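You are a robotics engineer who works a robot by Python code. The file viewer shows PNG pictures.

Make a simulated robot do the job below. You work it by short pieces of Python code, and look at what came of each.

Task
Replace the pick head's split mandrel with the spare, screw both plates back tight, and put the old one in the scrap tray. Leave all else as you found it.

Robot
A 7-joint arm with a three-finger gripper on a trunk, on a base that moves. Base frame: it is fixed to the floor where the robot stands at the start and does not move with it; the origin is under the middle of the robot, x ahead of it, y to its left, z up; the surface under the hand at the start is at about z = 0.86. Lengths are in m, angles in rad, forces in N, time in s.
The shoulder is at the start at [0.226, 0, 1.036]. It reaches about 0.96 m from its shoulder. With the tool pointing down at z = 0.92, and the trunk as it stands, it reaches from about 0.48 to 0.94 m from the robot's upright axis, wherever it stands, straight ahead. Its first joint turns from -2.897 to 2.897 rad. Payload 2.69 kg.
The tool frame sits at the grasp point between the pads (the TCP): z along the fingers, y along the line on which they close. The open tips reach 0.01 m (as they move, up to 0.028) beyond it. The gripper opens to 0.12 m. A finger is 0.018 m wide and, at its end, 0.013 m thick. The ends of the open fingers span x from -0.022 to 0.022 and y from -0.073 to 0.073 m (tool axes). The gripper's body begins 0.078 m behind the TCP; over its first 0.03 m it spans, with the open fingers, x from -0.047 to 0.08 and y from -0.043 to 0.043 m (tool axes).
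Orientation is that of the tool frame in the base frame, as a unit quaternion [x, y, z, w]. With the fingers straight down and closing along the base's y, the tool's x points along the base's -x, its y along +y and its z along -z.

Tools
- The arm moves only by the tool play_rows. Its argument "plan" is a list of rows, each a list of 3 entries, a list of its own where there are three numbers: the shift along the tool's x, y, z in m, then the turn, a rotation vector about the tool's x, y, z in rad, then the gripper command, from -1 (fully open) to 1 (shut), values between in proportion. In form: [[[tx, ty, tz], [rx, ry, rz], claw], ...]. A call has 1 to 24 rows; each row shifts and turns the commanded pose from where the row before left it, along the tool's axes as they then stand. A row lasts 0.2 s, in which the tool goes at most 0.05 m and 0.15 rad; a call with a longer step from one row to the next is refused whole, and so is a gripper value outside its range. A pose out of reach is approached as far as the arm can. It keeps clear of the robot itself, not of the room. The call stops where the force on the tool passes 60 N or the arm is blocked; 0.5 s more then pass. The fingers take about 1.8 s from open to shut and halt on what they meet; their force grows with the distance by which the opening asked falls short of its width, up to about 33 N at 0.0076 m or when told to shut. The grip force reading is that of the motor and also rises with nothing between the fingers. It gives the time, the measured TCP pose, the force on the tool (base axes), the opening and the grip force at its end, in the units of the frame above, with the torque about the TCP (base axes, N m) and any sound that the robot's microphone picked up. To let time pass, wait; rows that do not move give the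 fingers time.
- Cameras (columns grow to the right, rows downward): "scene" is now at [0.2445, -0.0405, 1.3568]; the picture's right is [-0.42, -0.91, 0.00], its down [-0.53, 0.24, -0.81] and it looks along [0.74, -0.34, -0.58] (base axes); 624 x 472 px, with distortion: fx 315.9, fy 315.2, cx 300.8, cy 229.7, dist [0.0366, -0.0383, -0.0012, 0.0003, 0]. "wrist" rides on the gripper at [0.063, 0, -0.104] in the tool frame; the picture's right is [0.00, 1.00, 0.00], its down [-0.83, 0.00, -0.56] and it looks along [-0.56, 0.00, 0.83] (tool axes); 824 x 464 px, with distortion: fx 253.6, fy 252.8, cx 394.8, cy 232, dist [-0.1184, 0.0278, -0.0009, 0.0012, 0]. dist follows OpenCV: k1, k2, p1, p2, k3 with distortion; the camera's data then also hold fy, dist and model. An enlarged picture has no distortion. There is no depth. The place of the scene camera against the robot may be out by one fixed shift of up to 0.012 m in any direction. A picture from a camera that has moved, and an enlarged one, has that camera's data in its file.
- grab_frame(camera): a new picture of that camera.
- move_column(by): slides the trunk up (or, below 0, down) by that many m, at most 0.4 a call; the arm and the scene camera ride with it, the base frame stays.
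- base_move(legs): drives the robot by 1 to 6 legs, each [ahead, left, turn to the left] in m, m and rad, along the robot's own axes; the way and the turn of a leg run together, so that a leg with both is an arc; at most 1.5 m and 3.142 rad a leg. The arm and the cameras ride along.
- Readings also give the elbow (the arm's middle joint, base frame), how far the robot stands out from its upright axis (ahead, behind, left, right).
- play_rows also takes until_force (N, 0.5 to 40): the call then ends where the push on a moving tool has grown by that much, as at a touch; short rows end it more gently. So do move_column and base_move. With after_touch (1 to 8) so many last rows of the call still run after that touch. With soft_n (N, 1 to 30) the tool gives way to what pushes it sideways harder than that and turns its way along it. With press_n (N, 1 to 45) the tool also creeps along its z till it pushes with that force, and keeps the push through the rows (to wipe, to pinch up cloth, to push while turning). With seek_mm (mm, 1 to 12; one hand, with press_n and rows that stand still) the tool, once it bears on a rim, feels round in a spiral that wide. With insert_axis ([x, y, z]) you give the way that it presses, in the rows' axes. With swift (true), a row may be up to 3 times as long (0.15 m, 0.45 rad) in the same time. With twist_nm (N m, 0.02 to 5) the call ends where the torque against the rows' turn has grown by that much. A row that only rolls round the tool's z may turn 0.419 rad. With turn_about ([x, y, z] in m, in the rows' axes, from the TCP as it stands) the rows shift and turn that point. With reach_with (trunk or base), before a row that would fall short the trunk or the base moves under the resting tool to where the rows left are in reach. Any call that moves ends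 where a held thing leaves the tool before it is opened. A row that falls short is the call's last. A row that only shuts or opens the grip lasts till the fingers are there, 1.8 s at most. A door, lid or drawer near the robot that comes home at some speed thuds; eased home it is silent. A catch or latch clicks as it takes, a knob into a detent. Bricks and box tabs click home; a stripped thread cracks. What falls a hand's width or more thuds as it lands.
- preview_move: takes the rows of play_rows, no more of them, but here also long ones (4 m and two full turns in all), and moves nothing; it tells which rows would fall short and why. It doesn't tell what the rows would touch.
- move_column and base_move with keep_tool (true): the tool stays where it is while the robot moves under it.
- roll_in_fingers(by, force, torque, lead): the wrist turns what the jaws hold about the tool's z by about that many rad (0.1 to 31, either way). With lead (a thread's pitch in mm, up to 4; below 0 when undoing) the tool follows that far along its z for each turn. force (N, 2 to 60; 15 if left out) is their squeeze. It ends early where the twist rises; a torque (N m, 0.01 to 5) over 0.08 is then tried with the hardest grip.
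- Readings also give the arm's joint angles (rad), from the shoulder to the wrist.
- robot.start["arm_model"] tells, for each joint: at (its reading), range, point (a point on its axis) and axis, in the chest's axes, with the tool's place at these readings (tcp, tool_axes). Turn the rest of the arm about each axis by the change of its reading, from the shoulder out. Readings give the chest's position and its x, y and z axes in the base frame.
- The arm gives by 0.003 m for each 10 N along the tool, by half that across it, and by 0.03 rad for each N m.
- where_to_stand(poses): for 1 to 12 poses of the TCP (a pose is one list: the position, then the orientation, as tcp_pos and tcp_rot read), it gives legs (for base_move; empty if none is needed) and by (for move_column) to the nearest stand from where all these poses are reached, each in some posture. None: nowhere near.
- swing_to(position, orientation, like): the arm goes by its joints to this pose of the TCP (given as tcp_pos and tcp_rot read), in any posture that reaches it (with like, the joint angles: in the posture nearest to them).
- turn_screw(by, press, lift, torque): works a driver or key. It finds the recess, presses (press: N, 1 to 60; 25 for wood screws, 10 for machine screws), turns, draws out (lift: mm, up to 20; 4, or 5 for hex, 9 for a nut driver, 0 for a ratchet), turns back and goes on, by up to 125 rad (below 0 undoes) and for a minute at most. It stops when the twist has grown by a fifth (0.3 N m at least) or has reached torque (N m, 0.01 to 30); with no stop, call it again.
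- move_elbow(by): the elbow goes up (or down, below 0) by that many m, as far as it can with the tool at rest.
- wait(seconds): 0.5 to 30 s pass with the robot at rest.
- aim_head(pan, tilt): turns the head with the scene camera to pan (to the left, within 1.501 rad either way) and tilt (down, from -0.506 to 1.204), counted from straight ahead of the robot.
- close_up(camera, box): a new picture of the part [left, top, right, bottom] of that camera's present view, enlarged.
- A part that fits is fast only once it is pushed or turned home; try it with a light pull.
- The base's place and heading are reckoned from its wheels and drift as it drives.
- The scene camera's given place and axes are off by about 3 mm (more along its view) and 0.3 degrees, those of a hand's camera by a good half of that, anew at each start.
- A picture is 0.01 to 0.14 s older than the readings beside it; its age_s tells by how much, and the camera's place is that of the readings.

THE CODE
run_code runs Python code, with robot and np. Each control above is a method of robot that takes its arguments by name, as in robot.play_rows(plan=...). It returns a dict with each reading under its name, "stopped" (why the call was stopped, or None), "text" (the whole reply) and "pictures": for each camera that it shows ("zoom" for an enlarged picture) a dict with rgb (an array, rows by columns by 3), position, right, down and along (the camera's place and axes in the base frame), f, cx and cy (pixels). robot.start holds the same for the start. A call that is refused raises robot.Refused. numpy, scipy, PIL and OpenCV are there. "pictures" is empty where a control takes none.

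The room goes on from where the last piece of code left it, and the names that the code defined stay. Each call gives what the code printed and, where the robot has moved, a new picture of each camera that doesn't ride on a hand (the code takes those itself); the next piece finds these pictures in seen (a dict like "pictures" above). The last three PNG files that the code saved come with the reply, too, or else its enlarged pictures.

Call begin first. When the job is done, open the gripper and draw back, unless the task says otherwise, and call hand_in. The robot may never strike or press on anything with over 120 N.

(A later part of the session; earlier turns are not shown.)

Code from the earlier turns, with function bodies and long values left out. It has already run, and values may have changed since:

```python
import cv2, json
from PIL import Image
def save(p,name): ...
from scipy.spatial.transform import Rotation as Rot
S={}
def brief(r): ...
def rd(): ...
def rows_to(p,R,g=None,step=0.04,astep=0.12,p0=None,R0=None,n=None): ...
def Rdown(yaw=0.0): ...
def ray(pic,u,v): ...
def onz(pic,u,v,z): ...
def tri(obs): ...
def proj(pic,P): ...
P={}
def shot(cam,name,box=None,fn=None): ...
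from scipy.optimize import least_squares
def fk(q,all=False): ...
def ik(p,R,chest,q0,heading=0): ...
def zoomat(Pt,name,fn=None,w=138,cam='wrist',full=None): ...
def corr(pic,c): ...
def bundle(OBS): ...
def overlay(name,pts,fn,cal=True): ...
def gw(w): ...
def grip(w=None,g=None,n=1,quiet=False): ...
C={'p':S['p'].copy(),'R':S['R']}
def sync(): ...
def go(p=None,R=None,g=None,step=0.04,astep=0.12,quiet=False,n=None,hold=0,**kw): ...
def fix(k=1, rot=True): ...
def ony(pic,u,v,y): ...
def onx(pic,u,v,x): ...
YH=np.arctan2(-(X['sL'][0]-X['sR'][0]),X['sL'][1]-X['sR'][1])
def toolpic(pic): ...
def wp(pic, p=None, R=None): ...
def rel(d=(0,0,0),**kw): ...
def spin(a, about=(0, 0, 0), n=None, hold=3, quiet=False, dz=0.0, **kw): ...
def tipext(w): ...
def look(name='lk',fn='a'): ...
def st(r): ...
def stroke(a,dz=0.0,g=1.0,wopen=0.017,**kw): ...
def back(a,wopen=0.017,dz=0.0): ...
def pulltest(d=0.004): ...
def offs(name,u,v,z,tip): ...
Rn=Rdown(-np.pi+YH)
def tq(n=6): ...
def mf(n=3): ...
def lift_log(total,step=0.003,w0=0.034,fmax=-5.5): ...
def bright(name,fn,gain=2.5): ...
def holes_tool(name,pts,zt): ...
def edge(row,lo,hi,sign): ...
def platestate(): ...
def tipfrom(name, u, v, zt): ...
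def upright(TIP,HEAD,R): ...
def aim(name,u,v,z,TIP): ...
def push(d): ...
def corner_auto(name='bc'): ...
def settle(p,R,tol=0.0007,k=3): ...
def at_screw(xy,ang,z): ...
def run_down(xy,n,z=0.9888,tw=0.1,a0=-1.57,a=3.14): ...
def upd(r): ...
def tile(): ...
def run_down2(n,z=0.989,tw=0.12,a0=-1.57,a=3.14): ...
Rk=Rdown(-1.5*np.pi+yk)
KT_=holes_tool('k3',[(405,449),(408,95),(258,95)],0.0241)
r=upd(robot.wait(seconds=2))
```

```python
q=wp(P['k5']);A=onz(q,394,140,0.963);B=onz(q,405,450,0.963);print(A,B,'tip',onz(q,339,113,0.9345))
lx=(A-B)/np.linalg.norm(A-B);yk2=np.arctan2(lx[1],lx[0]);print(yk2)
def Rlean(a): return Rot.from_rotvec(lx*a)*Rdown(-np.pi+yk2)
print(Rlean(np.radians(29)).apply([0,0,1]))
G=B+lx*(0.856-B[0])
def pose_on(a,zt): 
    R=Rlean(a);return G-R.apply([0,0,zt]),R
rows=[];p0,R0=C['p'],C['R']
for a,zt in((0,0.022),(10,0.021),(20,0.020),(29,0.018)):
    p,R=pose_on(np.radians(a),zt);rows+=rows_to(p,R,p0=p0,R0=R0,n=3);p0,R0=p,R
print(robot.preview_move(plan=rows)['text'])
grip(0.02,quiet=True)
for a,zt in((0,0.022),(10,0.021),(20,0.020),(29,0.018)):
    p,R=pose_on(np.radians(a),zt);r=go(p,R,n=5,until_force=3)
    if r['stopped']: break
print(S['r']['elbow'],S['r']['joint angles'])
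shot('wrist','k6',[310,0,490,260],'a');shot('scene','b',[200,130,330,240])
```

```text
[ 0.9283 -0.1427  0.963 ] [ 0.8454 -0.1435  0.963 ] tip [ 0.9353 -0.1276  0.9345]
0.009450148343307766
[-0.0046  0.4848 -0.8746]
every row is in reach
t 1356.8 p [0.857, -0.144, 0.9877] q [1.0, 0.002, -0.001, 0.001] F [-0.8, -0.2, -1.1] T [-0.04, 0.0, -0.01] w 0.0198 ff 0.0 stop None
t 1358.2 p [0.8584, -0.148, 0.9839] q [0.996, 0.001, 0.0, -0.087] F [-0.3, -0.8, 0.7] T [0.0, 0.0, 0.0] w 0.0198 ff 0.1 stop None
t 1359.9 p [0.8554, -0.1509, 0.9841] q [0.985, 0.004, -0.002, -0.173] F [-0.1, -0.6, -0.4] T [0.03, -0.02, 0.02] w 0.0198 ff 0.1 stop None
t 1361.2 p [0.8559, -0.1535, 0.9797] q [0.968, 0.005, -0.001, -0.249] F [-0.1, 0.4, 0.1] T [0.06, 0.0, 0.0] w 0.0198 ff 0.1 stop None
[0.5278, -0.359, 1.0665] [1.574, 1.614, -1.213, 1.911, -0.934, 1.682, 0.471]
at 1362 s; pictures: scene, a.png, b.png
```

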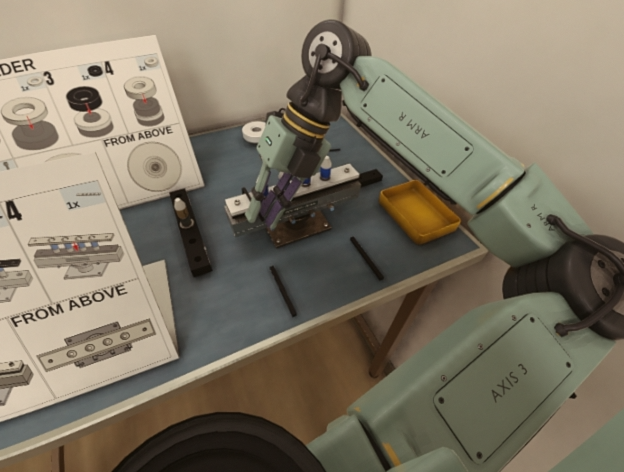

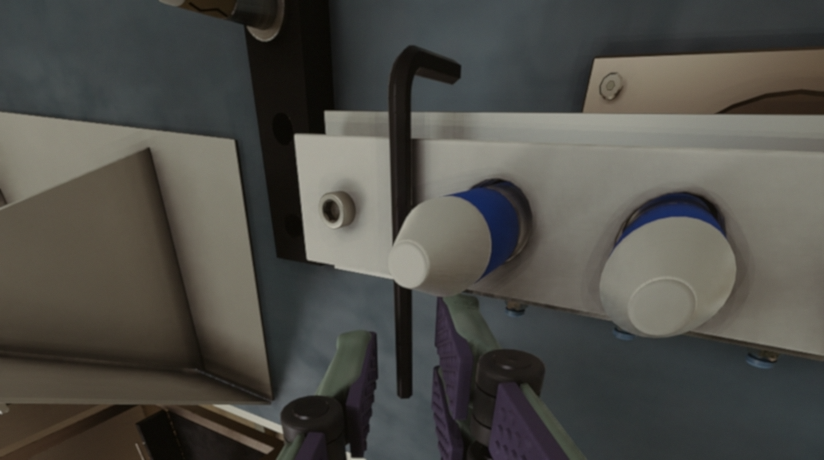

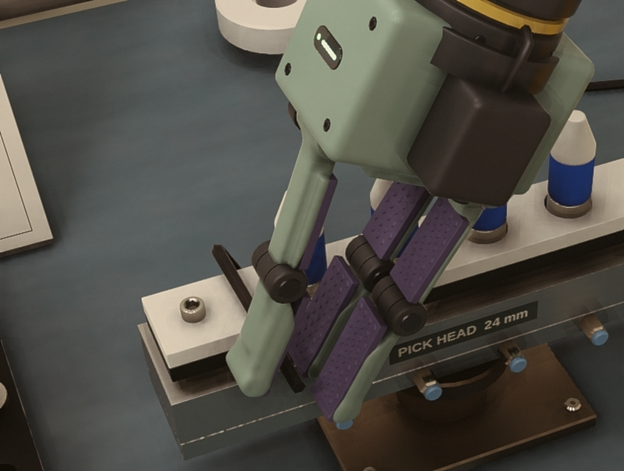

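```python
def series(box,n=8,dt=0.5):
    ts=[]
    for i in range(n):
        p=shot('wrist','ser',box,'tmp');ts.append(cv2.resize(p['rgb'].astype(np.uint8),(412,230)))
        robot.wait(seconds=dt+0.07*i)
    Image.fromarray(np.vstack([np.hstack(ts[i:i+2]) for i in range(0,n,2)])).save('a.png')
series([350,0,460,62])
```

```text
at 1372 s; pictures: scene, tmp.png, a.png
```

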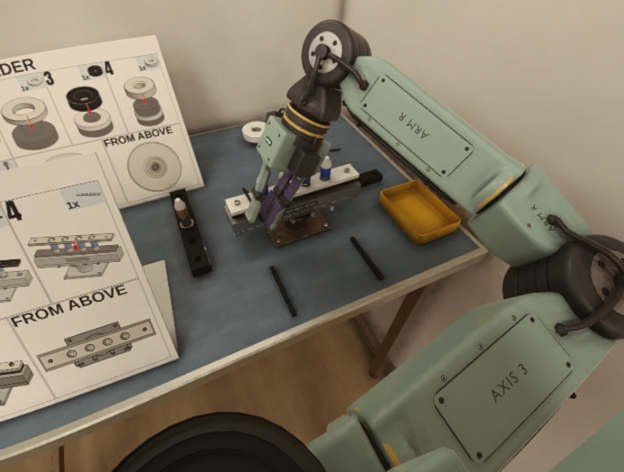

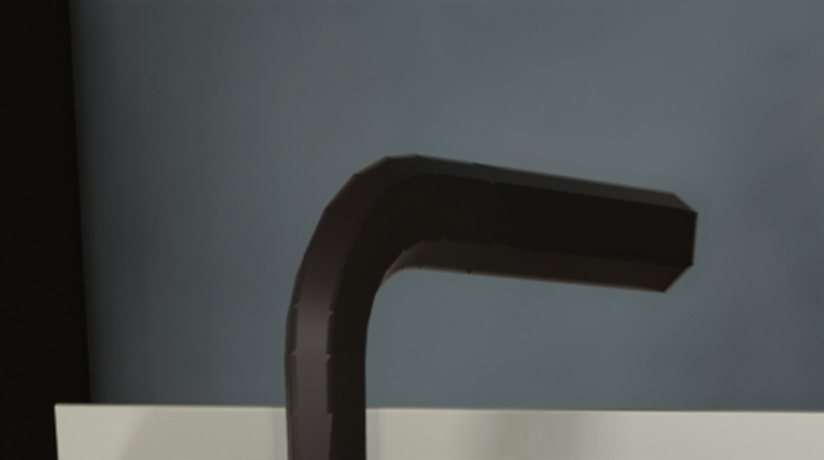

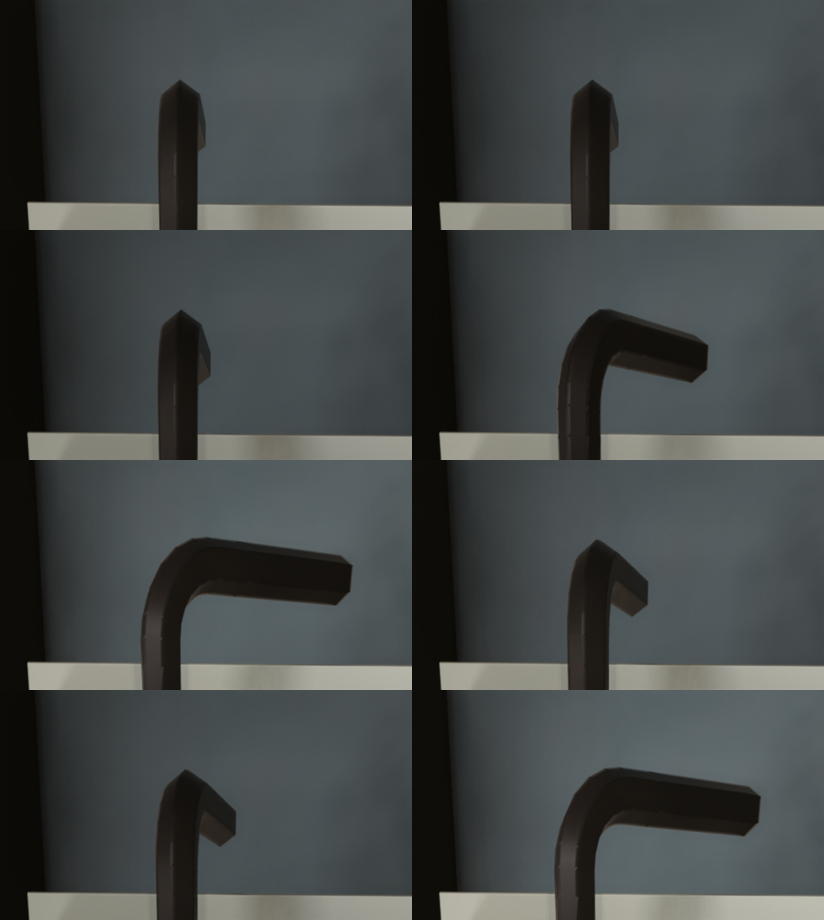

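```python
for a,zt in((20,0.019),(10,0.018),(0,0.016),(0,0.013)):
    p,R=pose_on(np.radians(a),zt);r=go(p,R,n=5,until_force=3)
    if r['stopped']: break
shot('wrist','k6',[310,0,490,260],'b')
grip(0.011,n=2);grip(g=1.0,n=2);print(mf())
shot('wrist','k7',[310,0,490,260],'a');shot('wrist','k7z',[350,0,460,62],'c')
```

```text
t 1375.0 p [0.8557, -0.15, 0.9814] q [0.985, 0.005, 0.0, -0.174] F [-0.4, 0.0, -0.4] T [-0.01, -0.01, -0.03] w 0.0198 ff 0.2 stop None
t 1376.5 p [0.8582, -0.1467, 0.9829] q [0.996, 0.005, -0.001, -0.086] F [-0.6, 0.0, -0.3] T [0.01, -0.01, -0.02] w 0.0198 ff 0.0 stop None
t 1378.0 p [0.857, -0.1437, 0.9782] q [1.0, 0.005, 0.002, 0.001] F [-0.5, 0.6, 0.9] T [-0.04, 0.02, 0.0] w 0.0198 ff 0.0 stop None
t 1379.4 p [0.8569, -0.1451, 0.9781] q [1.0, 0.004, 0.002, 0.001] F [-0.2, 0.9, 0.3] T [-0.01, 0.0, 0.0] w 0.0198 ff 0.1 stop None
t 1380.6 p [0.8569, -0.145, 0.9781] q [1.0, 0.004, 0.002, 0.001] F [-0.3, -0.3, -0.7] T [-0.01, -0.02, -0.03] w 0.0107 ff 0.1 stop None
t 1381.7 p [0.8569, -0.145, 0.978] q [1.0, 0.004, 0.002, 0.001] F [-0.5, -0.3, -0.3] T [0.03, 0.01, -0.03] w 0.0057 ff 31.9 stop None
[0.02 0.24 0.09]
at 1382 s; pictures: scene, b.png, a.png, c.png
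```

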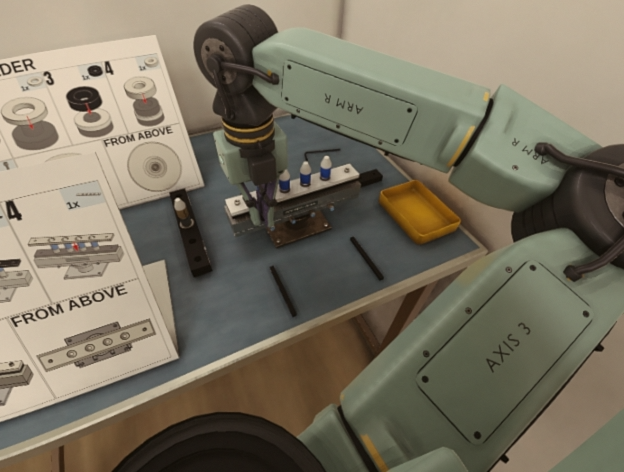

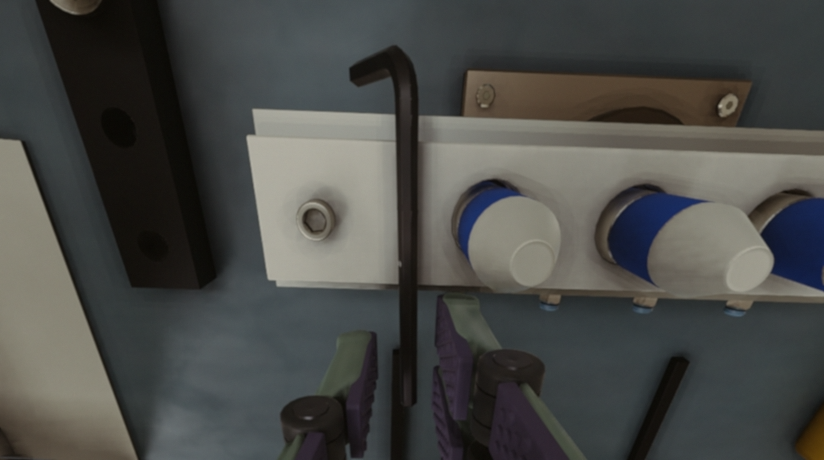

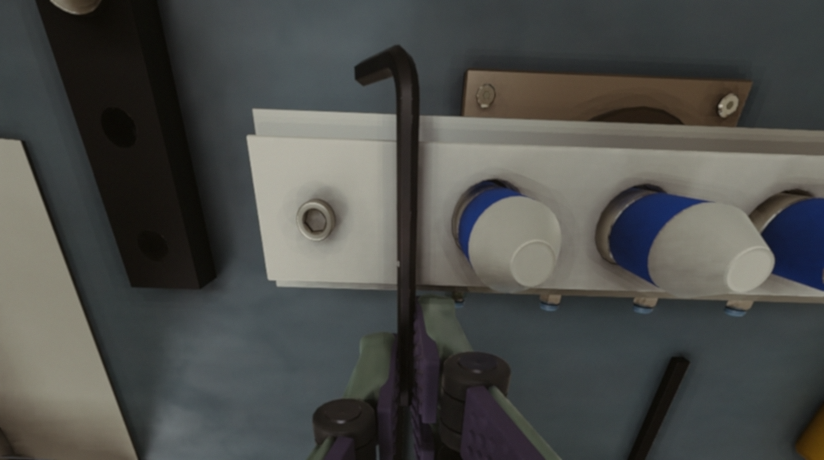

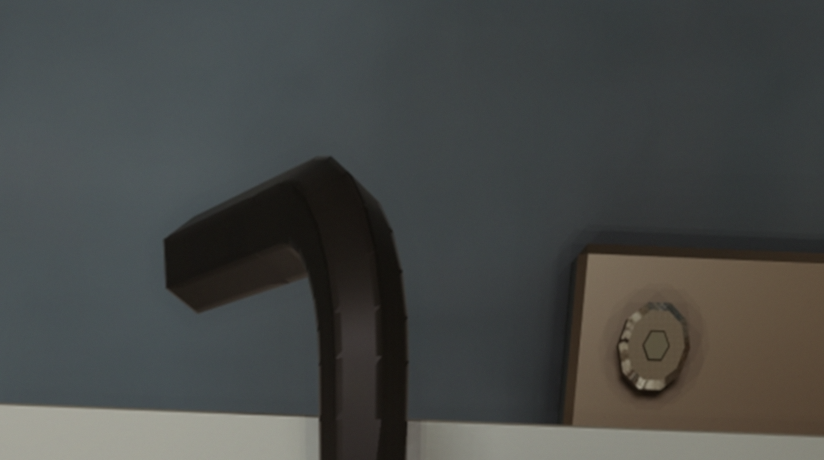

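```python
def keyroll(name,u,v,zt):
    tp=toolpic(P[name])
    def f(x): return proj(tp,[x[0],-0.033*np.sin(x[1]),zt+0.033*np.cos(x[1])])-[u,v]
    return least_squares(f,[0.078,0.3]).x
zt=S['p'][2]-0.963
xb,phi=keyroll('k7z',185,270,zt);print(zt,xb,np.degrees(phi),onz(toolpic(P['k7z']),363,440,zt))
G=C['p']+C['R'].apply([0,0,zt])+[0,0,0.0007]
for a in(-phi/2,-phi):
    p,R=pose_on(a,zt);r=go(p,R,n=6,until_force=4)
    assert not r['stopped']
print(mf())
shot('wrist','k8',[310,0,490,260],'a')
```

```text
0.015000000000000013 0.07909174871473702 23.801405251199956 [0.0675 0.     0.015 ]
t 1384.2 p [0.8582, -0.1422, 0.9777] q [0.994, 0.004, 0.001, 0.106] F [0.9, -0.4, -0.2] T [0.02, 0.05, 0.0] w 0.0057 ff 31.3 stop None
t 1385.7 p [0.8567, -0.138, 0.9764] q [0.979, 0.003, 0.002, 0.204] F [-0.2, 0.5, -1.1] T [-0.07, -0.03, -0.04] w 0.0057 ff 31.7 stop None
[ 0.33 -0.3  -0.28]
at 1386 s; pictures: scene, a.png
```

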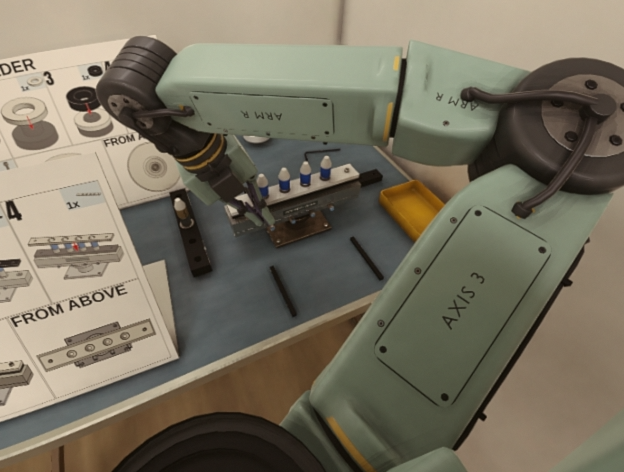

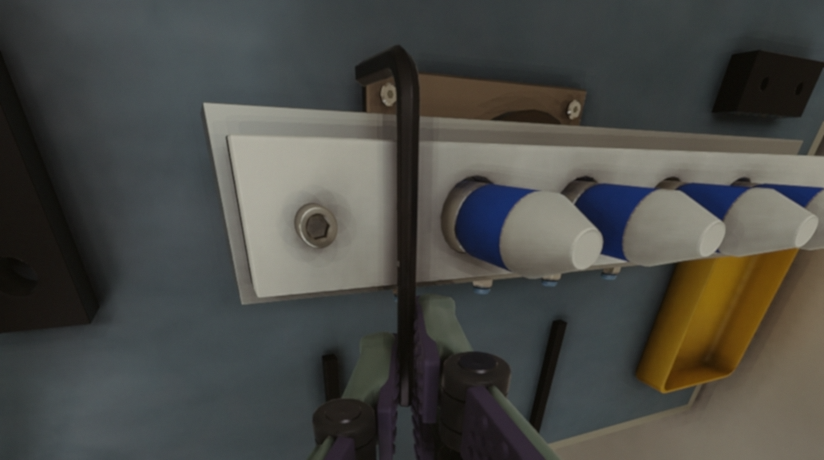

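```python
for i in range(5):
    rel([0,0,-0.0005],quiet=True);F=mf(3);print(S['p'],F)
    if F[2]>0.3: break
grip(0.016,n=2)
G[2]=0.963
for a in(-phi/2,0):
    p,R=pose_on(a,0.014);r=go(p,R,n=6,until_force=4)
    assert not r['stopped']
series([350,0,460,62],n=4)
```

```text
[ 0.8566 -0.1383  0.976 ] [ 0.17 -0.04  1.98]
t 1388.2 p [0.8572, -0.1383, 0.9757] q [0.978, 0.002, 0.001, 0.209] F [-0.2, -0.3, -0.1] T [0.0, -0.01, 0.0] w 0.016 ff 0.0 stop None
t 1389.8 p [0.8568, -0.1421, 0.9778] q [0.994, 0.004, 0.0, 0.106] F [0.5, -0.2, 0.7] T [-0.01, 0.01, 0.0] w 0.016 ff 0.1 stop None
t 1391.6 p [0.8559, -0.1445, 0.9773] q [1.0, 0.004, 0.001, -0.001] F [-0.3, -0.3, -0.1] T [0.01, 0.02, 0.01] w 0.016 ff 0.2 stop None
at 1396 s; pictures: scene, tmp.png, a.png
```

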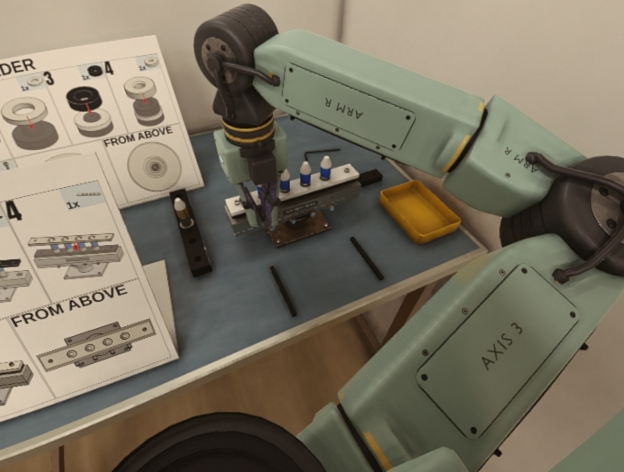

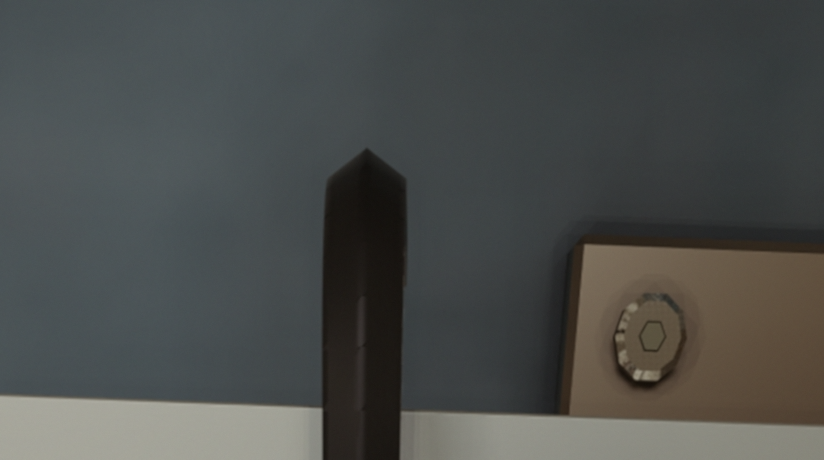

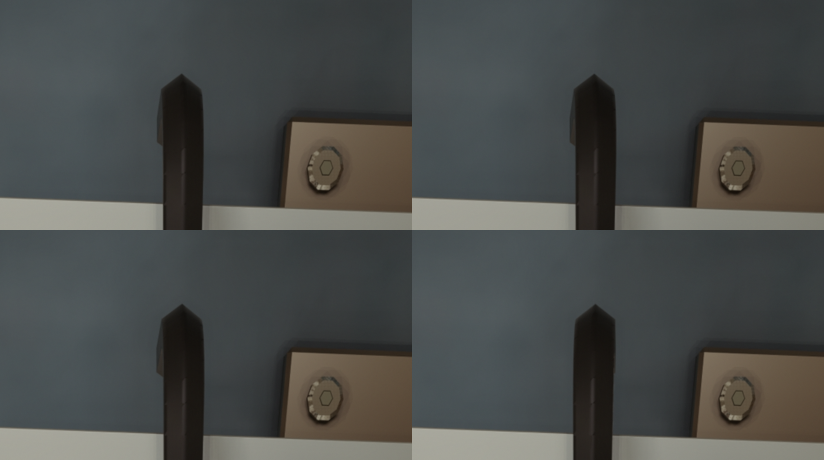

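```python
grip(0.011,n=1);grip(g=1.0,n=2);zt=S['p'][2]-0.963
shot('wrist','k9',[350,0,460,62],'a')
rel([0.002,0,0.005],step=0.002,quiet=True)
r=rel([0,0,0.085],step=0.006);assert not r['stopped']
Rh=Rdown(-2*np.pi+np.radians(60))   # tool x points from the long leg's end to the bend
print(Rh.apply([1,0,0]))
KTIP=np.array([0.0791,0,zt+0.033])
H2w=np.array([0.9520,-0.4508,0.877])
r=go([0.93,-0.20,1.07],Rn,step=0.015);assert not r['stopped']
r=go([0.98,-0.30,1.07],Rdown(-1.5*np.pi),step=0.015,astep=0.1);assert not r['stopped']
r=go(H2w+[0,0,0.12]-Rh.apply(KTIP),Rh,step=0.015,astep=0.1);assert not r['stopped']
r=go(H2w+[0,0,0.02]-Rh.apply(KTIP),Rh,step=0.012,hold=2);print(S['r']['joint angles'],S['r']['stands out'])
shot('wrist','k10',[340,10,450,110],'b');bright('k10','b',2);shot('scene','c',[330,120,420,200])
```

```text
t 1399.8 p [0.8559, -0.1444, 0.9773] q [1.0, 0.004, 0.001, 0.0] F [-0.8, 0.4, 0.3] T [0.01, -0.03, 0.02] w 0.0108 ff 0.1 stop None
t 1400.9 p [0.8559, -0.1444, 0.9773] q [1.0, 0.004, 0.001, 0.0] F [0.2, 0.0, 0.6] T [0.0, 0.01, 0.04] w 0.005 ff 31.9 stop None
t 1405.3 p [0.8572, -0.144, 1.0679] q [1.0, 0.004, 0.001, 0.0] F [0.0, 0.1, -1.4] T [0.01, 0.03, 0.01] w 0.005 ff 31.4 stop None
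[-0.5   -0.866  0.   ]
t 1407.2 p [0.9287, -0.2, 1.0709] q [1.0, -0.009, 0.003, 0.001] F [-0.3, -0.3, -0.3] T [-0.01, 0.0, 0.0] w 0.005 ff 30.8 stop None
t 1410.9 p [0.981, -0.303, 1.0737] q [-0.705, 0.709, 0.0, 0.0] F [0.6, 0.2, 0.2] T [0.01, 0.03, 0.02] w 0.005 ff 31.4 stop None
t 1412.7 p [0.9913, -0.3832, 1.0469] q [-0.5, 0.866, -0.002, 0.003] F [0.1, -0.4, 0.2] T [-0.01, 0.02, -0.02] w 0.005 ff 30.9 stop None
t 1415.0 p [0.9904, -0.3839, 0.9466] q [-0.5, 0.866, -0.002, 0.002] F [0.2, -0.2, -0.7] T [0.02, -0.01, -0.02] w 0.005 ff 31.3 stop None
[1.255, 1.895, -1.655, 1.152, -1.243, 1.621, 1.991] [0.769, 0.306, 0.306, 0.467]
at 1415 s; pictures: scene, a.png, b.png, c.png
```

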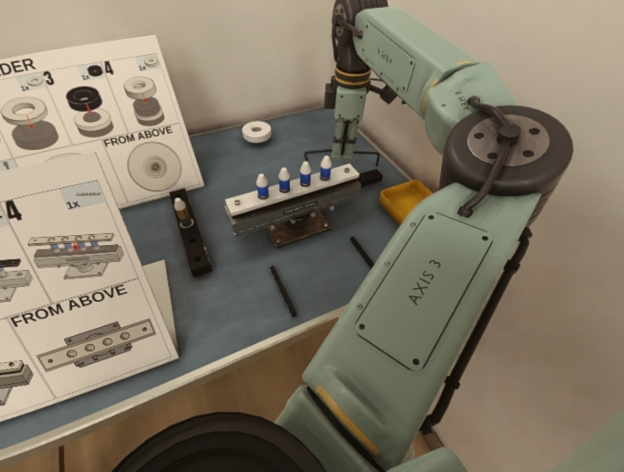

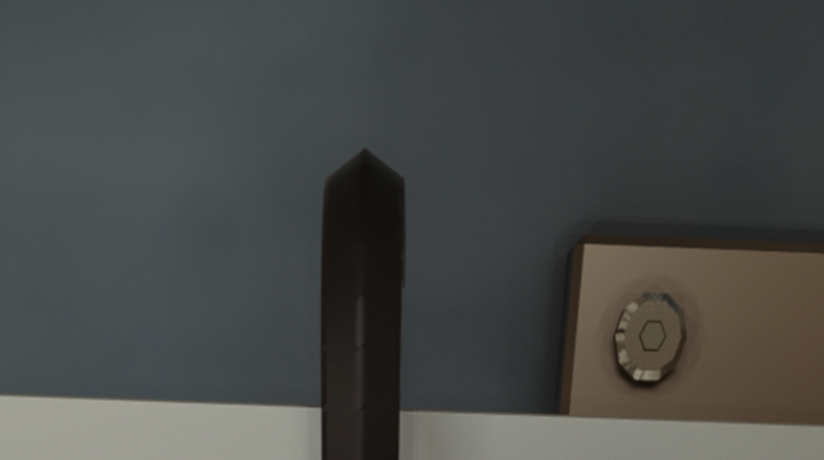

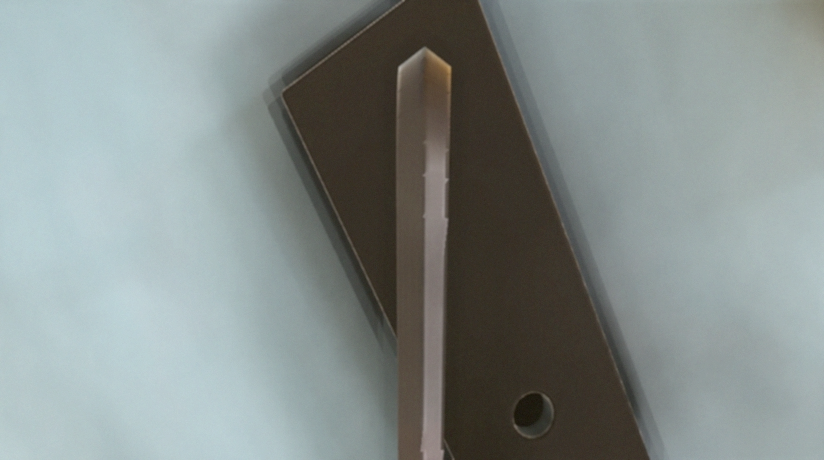

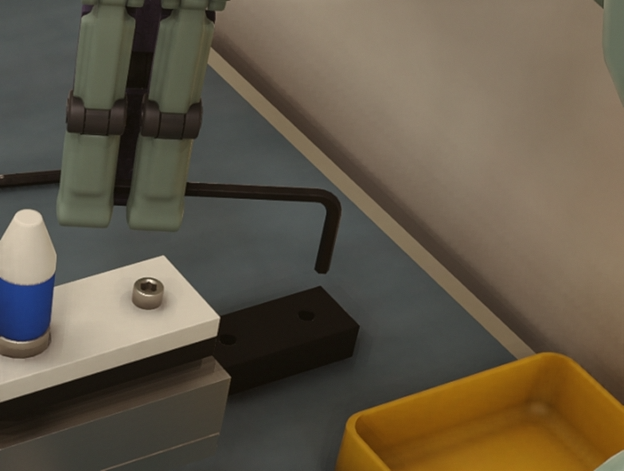

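```python
tp=toolpic(P['k9']);print('apex',onz(tp,365,149,zt+0.007),'tip right edge',onz(tp,403,285,zt+0.033),'leg',onz(tp,361,440,zt))
ap=onz(tp,365,149,zt+0.007);tr=onz(tp,403,285,zt+0.033)
KTIP=np.array([ap[0]-0.0029,tr[1]-0.0025,zt+0.033]);print(KTIP)
H12=Rot.from_euler('z',YH).apply([0,-0.036,0])
h1=onz(wp(P['k10']),534,415,0.877);t=S['p']+S['R'].apply(KTIP);print(h1,h1+H12,t)
rel(h1+H12-t+[0,0,0.003],step=0.004,hold=2)
shot('wrist','k10',[340,10,450,110],'b');bright('k10','b',2);shot('scene','c',[355,150,395,185]);bright('c','c',2)
```

```text
apex [0.0823 0.0001 0.0213] tip right edge [0.0784 0.0034 0.0473] leg [ 0.0675 -0.0001  0.0143]
[0.0794 0.0009 0.0473]
[ 0.9518 -0.4157  0.877 ] [ 0.9511 -0.4517  0.877 ] [ 0.9502 -0.4523  0.8992]
t 1416.5 p [0.9925, -0.3836, 0.9266] q [-0.5, 0.866, -0.002, 0.002] F [0.6, -0.3, -1.1] T [0.02, -0.01, 0.0] w 0.005 ff 30.9 stop None
at 1417 s; pictures: scene, b.png, c.png
```

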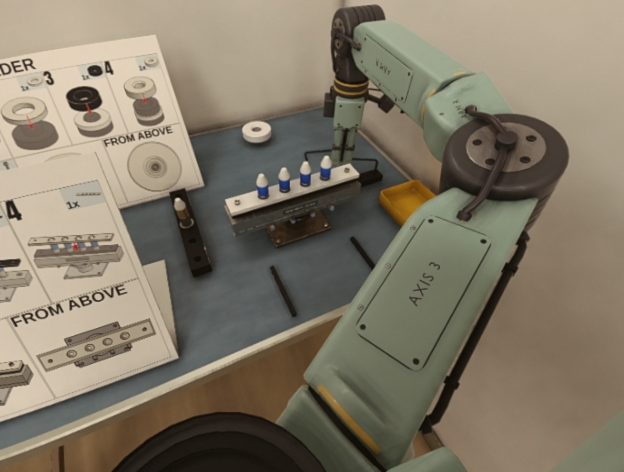

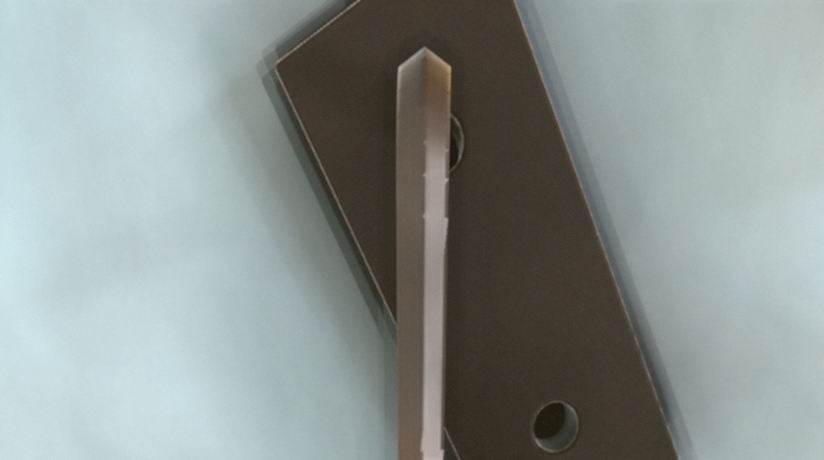

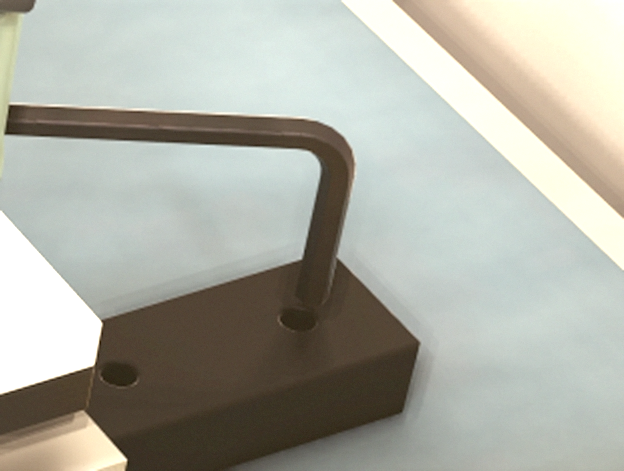

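```python
h=onz(toolpic(P['k10']),438,143,S['p'][2]-0.877);print(h,h-KTIP)
rel(S['R'].apply([-0.0018,0.0008,0.0012]),hold=2)
shot('wrist','k10',[340,10,450,110],'b');bright('k10','b',2);shot('scene','c',[355,150,395,185]);bright('c','c',2)
```

```text
[0.078  0.0021 0.0496] [-0.0014  0.0012  0.0023]
t 1417.4 p [0.9933, -0.3801, 0.9265] q [-0.5, 0.866, -0.002, 0.002] F [0.8, 0.7, -1.4] T [0.0, 0.0, 0.0] w 0.005 ff 31.4 stop None
at 1417 s; pictures: scene, b.png, c.png
```

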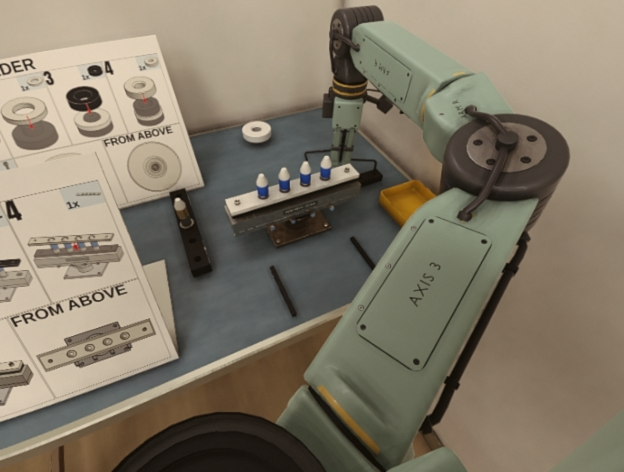

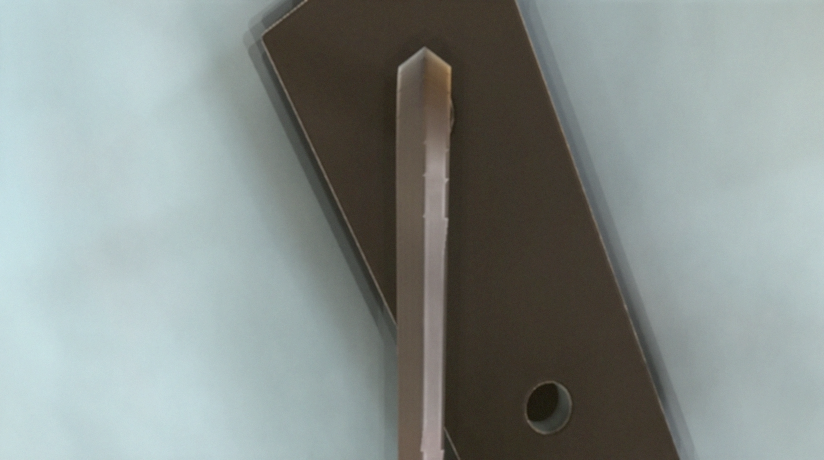

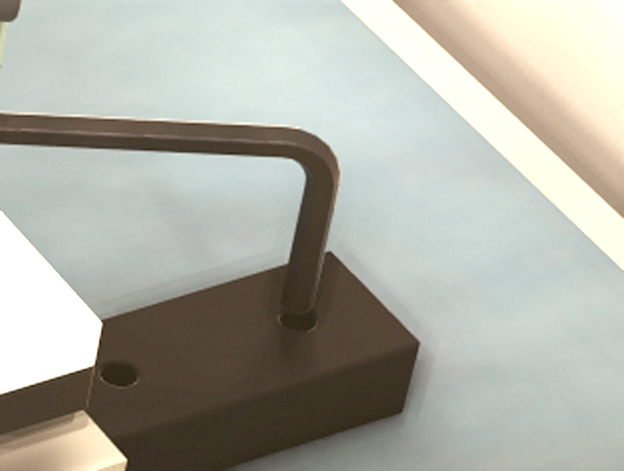

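```python
rel(S['R'].apply([0.0004,0,0]),quiet=True)
r=rel([0,0,-0.021],step=0.0009,until_force=2);print(mf(),S['p']+S['R'].apply(KTIP))
shot('wrist','k10',[340,10,450,110],'b');bright('k10','b',2);shot('scene','c',[355,150,395,185]);bright('c','c',2)
```

```text
t 1423.0 p [0.9912, -0.3796, 0.9087] q [-0.5, 0.866, -0.002, 0.002] F [0.1, -0.5, -0.3] T [0.0, -0.01, -0.02] w 0.005 ff 31.4 stop stopped in row 24: the force on the tool changed by as much as was asked; the commanded pose now lies on the row's line, as far along as the tool got
[-0.01  0.06 -0.28] [ 0.9522 -0.4496  0.8625]
at 1424 s; pictures: scene, b.png, c.png
```

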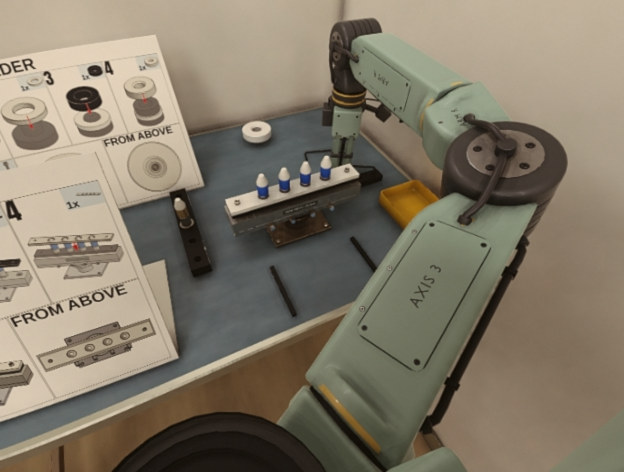

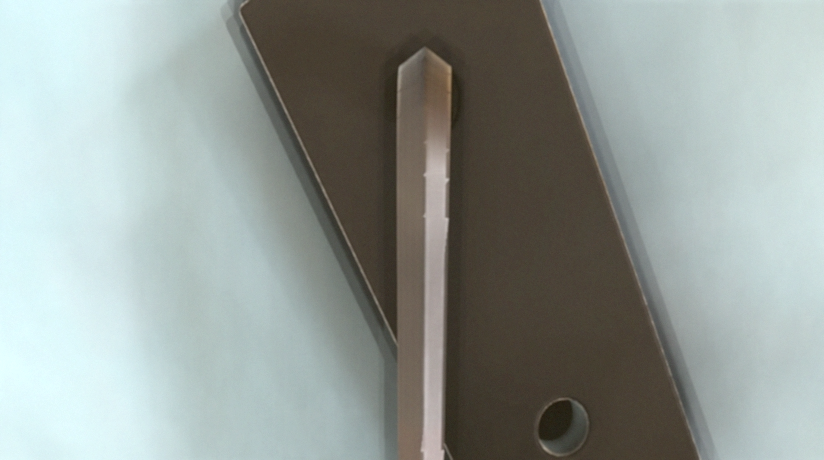

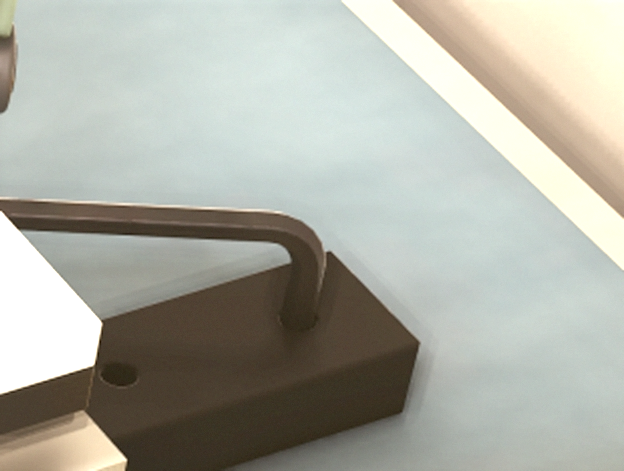

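```python
rel([0,0,0.001],quiet=True)
r=spin(np.radians(28),about=(KTIP[0],KTIP[1],0),n=14,hold=2,until_force=4);print(S['r']['joint angles'],mf())
for i in range(4):
    rel([0,0,-0.0007],quiet=True);F=mf(3);print(S['p'],F)
    if F[2]>0.3: break
grip(0.02,n=2);robot.wait(seconds=1.5)
shot('wrist','k11',[310,0,490,260],'a');shot('scene','c',[325,130,405,195]);bright('c','c',2)
```

```text
t 1427.6 p [1.02, -0.4086, 0.9114] q [-0.274, 0.962, -0.001, 0.0] F [-0.8, -1.2, -0.3] T [0.01, -0.03, -0.02] w 0.005 ff 31.4 stop None
[1.134, 1.84, -1.747, 0.939, -1.253, 1.59, 2.375] [ 0.25  0.01 -0.28]
[ 1.0213 -0.4076  0.9099] [-0.29  0.38 -0.16]
[ 1.0213 -0.4076  0.9099] [ 0.08 -0.07  0.06]
[ 1.0198 -0.4091  0.9096] [ 0.19 -0.46  0.2 ]
[ 1.0196 -0.4078  0.9086] [ 0.01 -0.54 -0.14]
t 1434.0 p [1.0191, -0.4086, 0.9083] q [-0.274, 0.962, -0.001, 0.0] F [-0.6, 0.5, 0.1] T [-0.01, 0.0, -0.02] w 0.0199 ff 0.1 stop None
at 1436 s; pictures: scene, a.png, c.png
```

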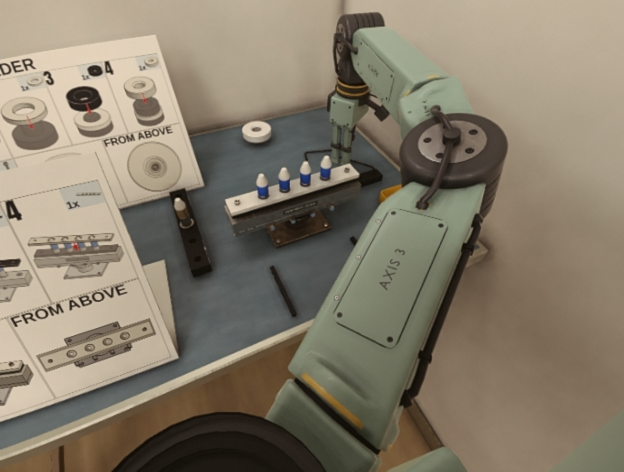

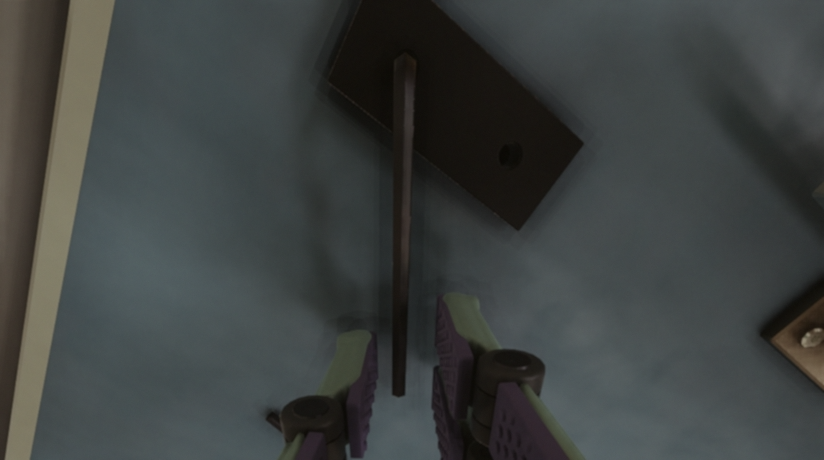

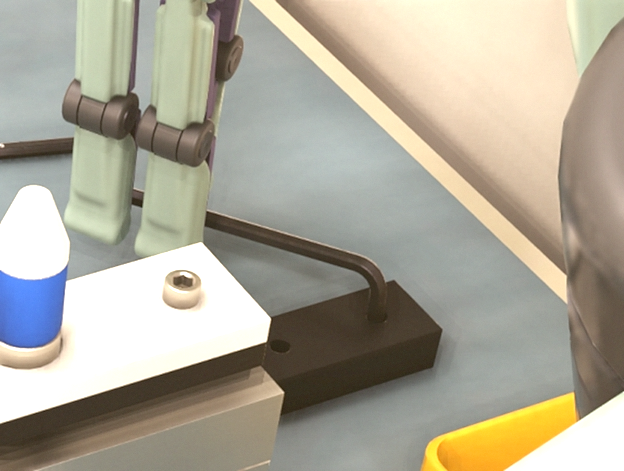

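```python
tp=toolpic(P['k11'])
def keypts(x):
    # x: tip x, tip z, droop (long leg's end sinks)
    R=Rot.from_rotvec([0,x[2],0])
    return [np.array([x[0],0,x[1]])+R.apply(v) for v in([0.0029,0,-0.026],[-0.0911,0,-0.033])]
print('check before',[proj(toolpic(P['k8']),p) for p in keypts([0.0794,0.0473,0])])
def f(x):
    a,b=keypts(x);return [proj(tp,a)[1]-54,proj(tp,b)[1]-394,(x[1]-0.0475)*5000]
x=least_squares(f,[0.079,0.0475,0.05],x_scale=[1e-3,1e-3,1e-2]).x;print(x,np.degrees(x[2]),keypts(x))
ya=onz(tp,405,54,0.0215)[1];ye=onz(tp,399,394,0.02)[1];print(ya,ye)
tipw=S['p']+S['R'].apply([x[0],ya,x[1]]);Rg=C['R']*Rot.from_rotvec([0,x[2],(ya-ye)/0.092]);print(tipw)
KT2=np.array([0.0066,0,0.0475])
pg=tipw-Rg.apply(KT2)+(C['p']-S['p']);print(pg)
r=go(pg+[0,0,0.002],Rg,step=0.004,until_force=2.5,hold=2);print(S['r']['stands out'],S['r']['joint angles'])
look('k12','a');bright('k12','a',2);shot('scene','c',[335,130,415,195]);bright('c','c',2)
```

```text
check before [array([407.6452,  42.621 ]), array([406.2037, 403.9813])]
[0.0803 0.0475 0.1089] 6.2415298866173865 [array([0.0803, 0.    , 0.0213]), array([-0.0139,  0.    ,  0.0246])]
-0.000603531612386415 -0.0025275420842017678
[ 0.9512 -0.4515  0.8608]
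[ 0.9605 -0.4434  0.9062]
t 1439.7 p [0.9618, -0.4456, 0.9104] q [-0.264, 0.963, -0.014, -0.05] F [0.5, -0.2, -0.2] T [-0.03, 0.01, -0.04] w 0.0199 ff 0.1 stop None
[0.759, 0.306, 0.306, 0.496] [1.241, 1.874, -1.784, 1.033, -1.278, 1.623, 2.367]
at 1440 s; pictures: scene, a.png, c.png
```

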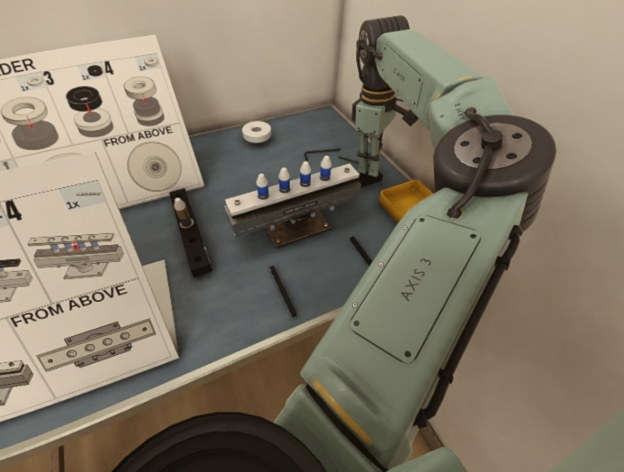

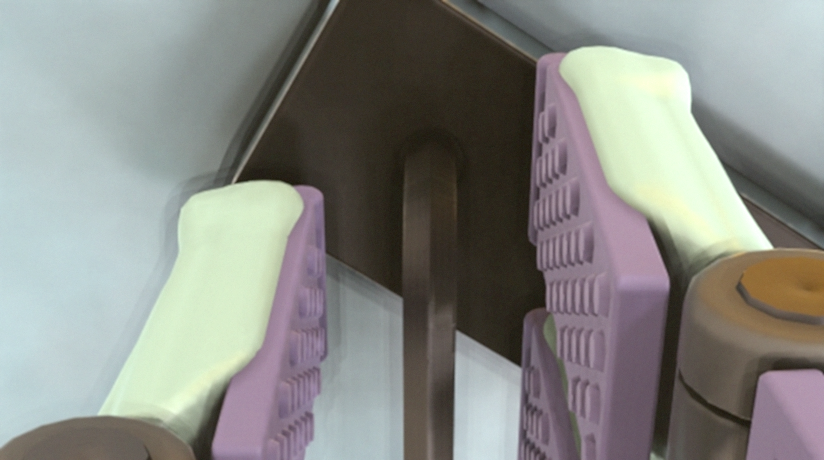

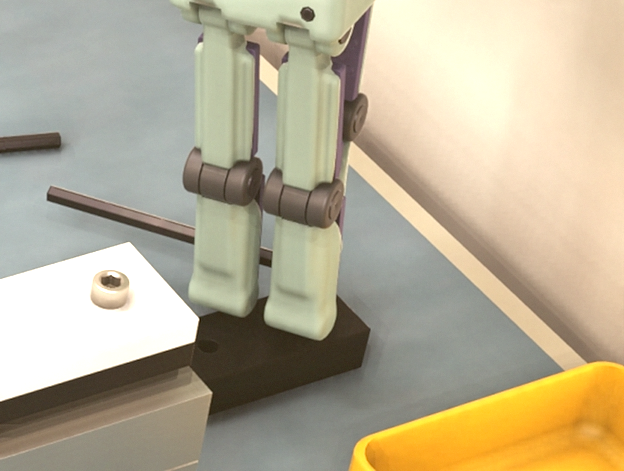

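```python
print(S['p'],S['g'])
look('k13','k13.png')
print(onz(toolpic(P['k12']),432,162,S['p'][2]-0.877))
```

```text
[ 0.9618 -0.4456  0.9104] 0.6666666666666666
[0.0095 0.0004 0.0334]
at 1440 s; pictures: k13.png.png
```

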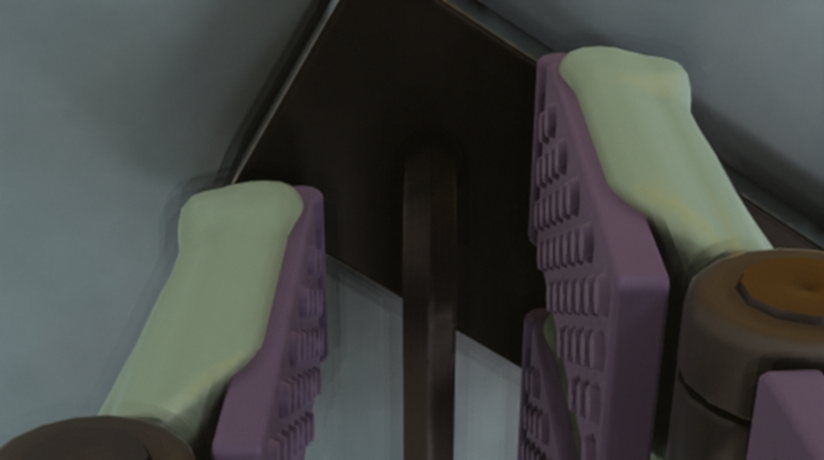

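```python
h=onz(wp(P['k13']),431,160,0.877);print(h, S['R'].inv().apply(h-S['p']))
print(S['R'].inv().apply(np.array([0.9512,-0.4515,0.8608])-S['p']))
print(S['R'].as_matrix())
print(C['p'],C['R'].as_quat())
shot('scene','s1',[340,135,410,195],'s1')
```

```text
[ 0.9506 -0.4519  0.877 ] [0.0093 0.0003 0.0345]
[0.0069 0.0004 0.0506]
[[-0.8556 -0.51   -0.0889]
 [-0.5072  0.8602 -0.0534]
 [ 0.1037 -0.0006 -0.9946]]
[ 0.9605 -0.4434  0.9082] [-0.2651  0.9628 -0.0164 -0.0499]
at 1440 s; pictures: s1.png
```

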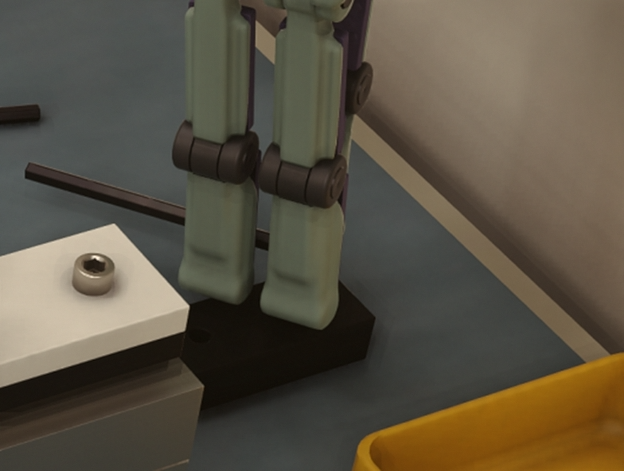

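```python
d=S['R'].apply([0.0015,0,0]);rel(d,hold=2)
print(tq(3))
grip(0.011)
look('k14','k14')
print(tq(2))
```

```text
t 1440.4 p [0.9611, -0.4451, 0.9095] q [-0.264, 0.963, -0.014, -0.05] F [0.1, 0.0, -0.1] T [0.01, 0.02, -0.01] w 0.0199 ff 0.1 stop None
(array([-0.3   , -0.0333,  0.    ]), array([ 0.0167,  0.0067, -0.0067]))
t 1441.9 p [0.9609, -0.4453, 0.9094] q [-0.264, 0.963, -0.016, -0.052] F [-0.5, -0.4, 0.4] T [-0.01, -0.01, -0.01] w 0.0106 ff 0.0 stop None
(array([-0.35, -0.3 , -0.3 ]), array([-0.01 , -0.005,  0.01 ]))
at 1443 s; pictures: scene, k14.png
```

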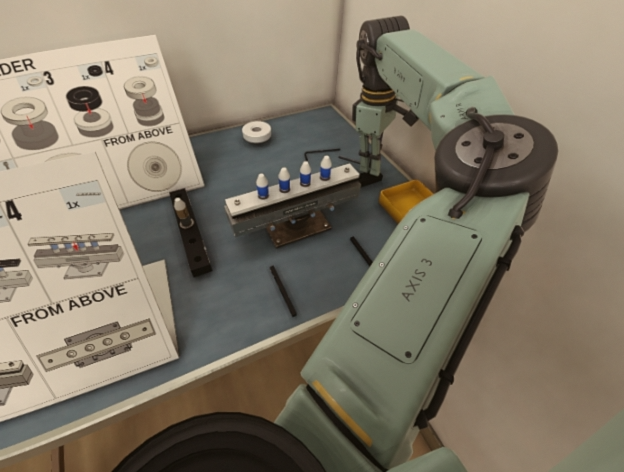

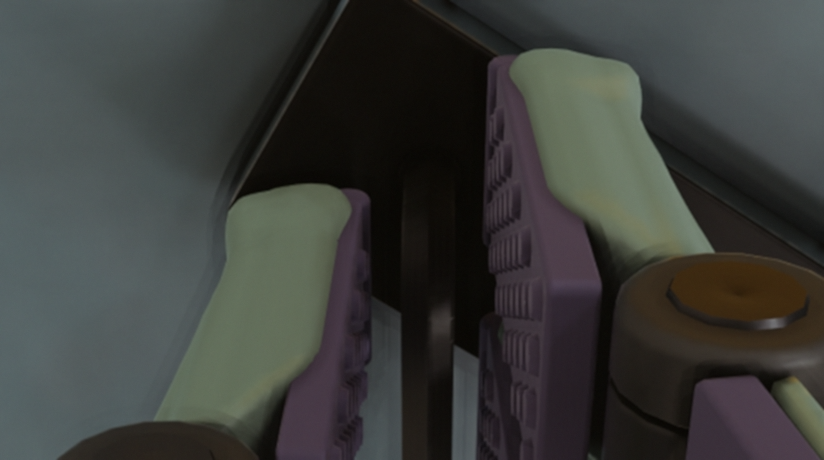

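```python
grip(g=1.0,n=2)
print(tq(3))
look('k15','k15');bright('k15','k15b',2.0)
```

```text
t 1443.5 p [0.9609, -0.4453, 0.9093] q [-0.264, 0.963, -0.016, -0.052] F [-0.8, 0.4, -0.7] T [-0.01, -0.01, 0.03] w 0.0049 ff 31.9 stop None
(array([-0.3   , -0.1   ,  0.4667]), array([0.01  , 0.01  , 0.0033]))
at 1444 s; pictures: scene, k15.png, k15b.png
```

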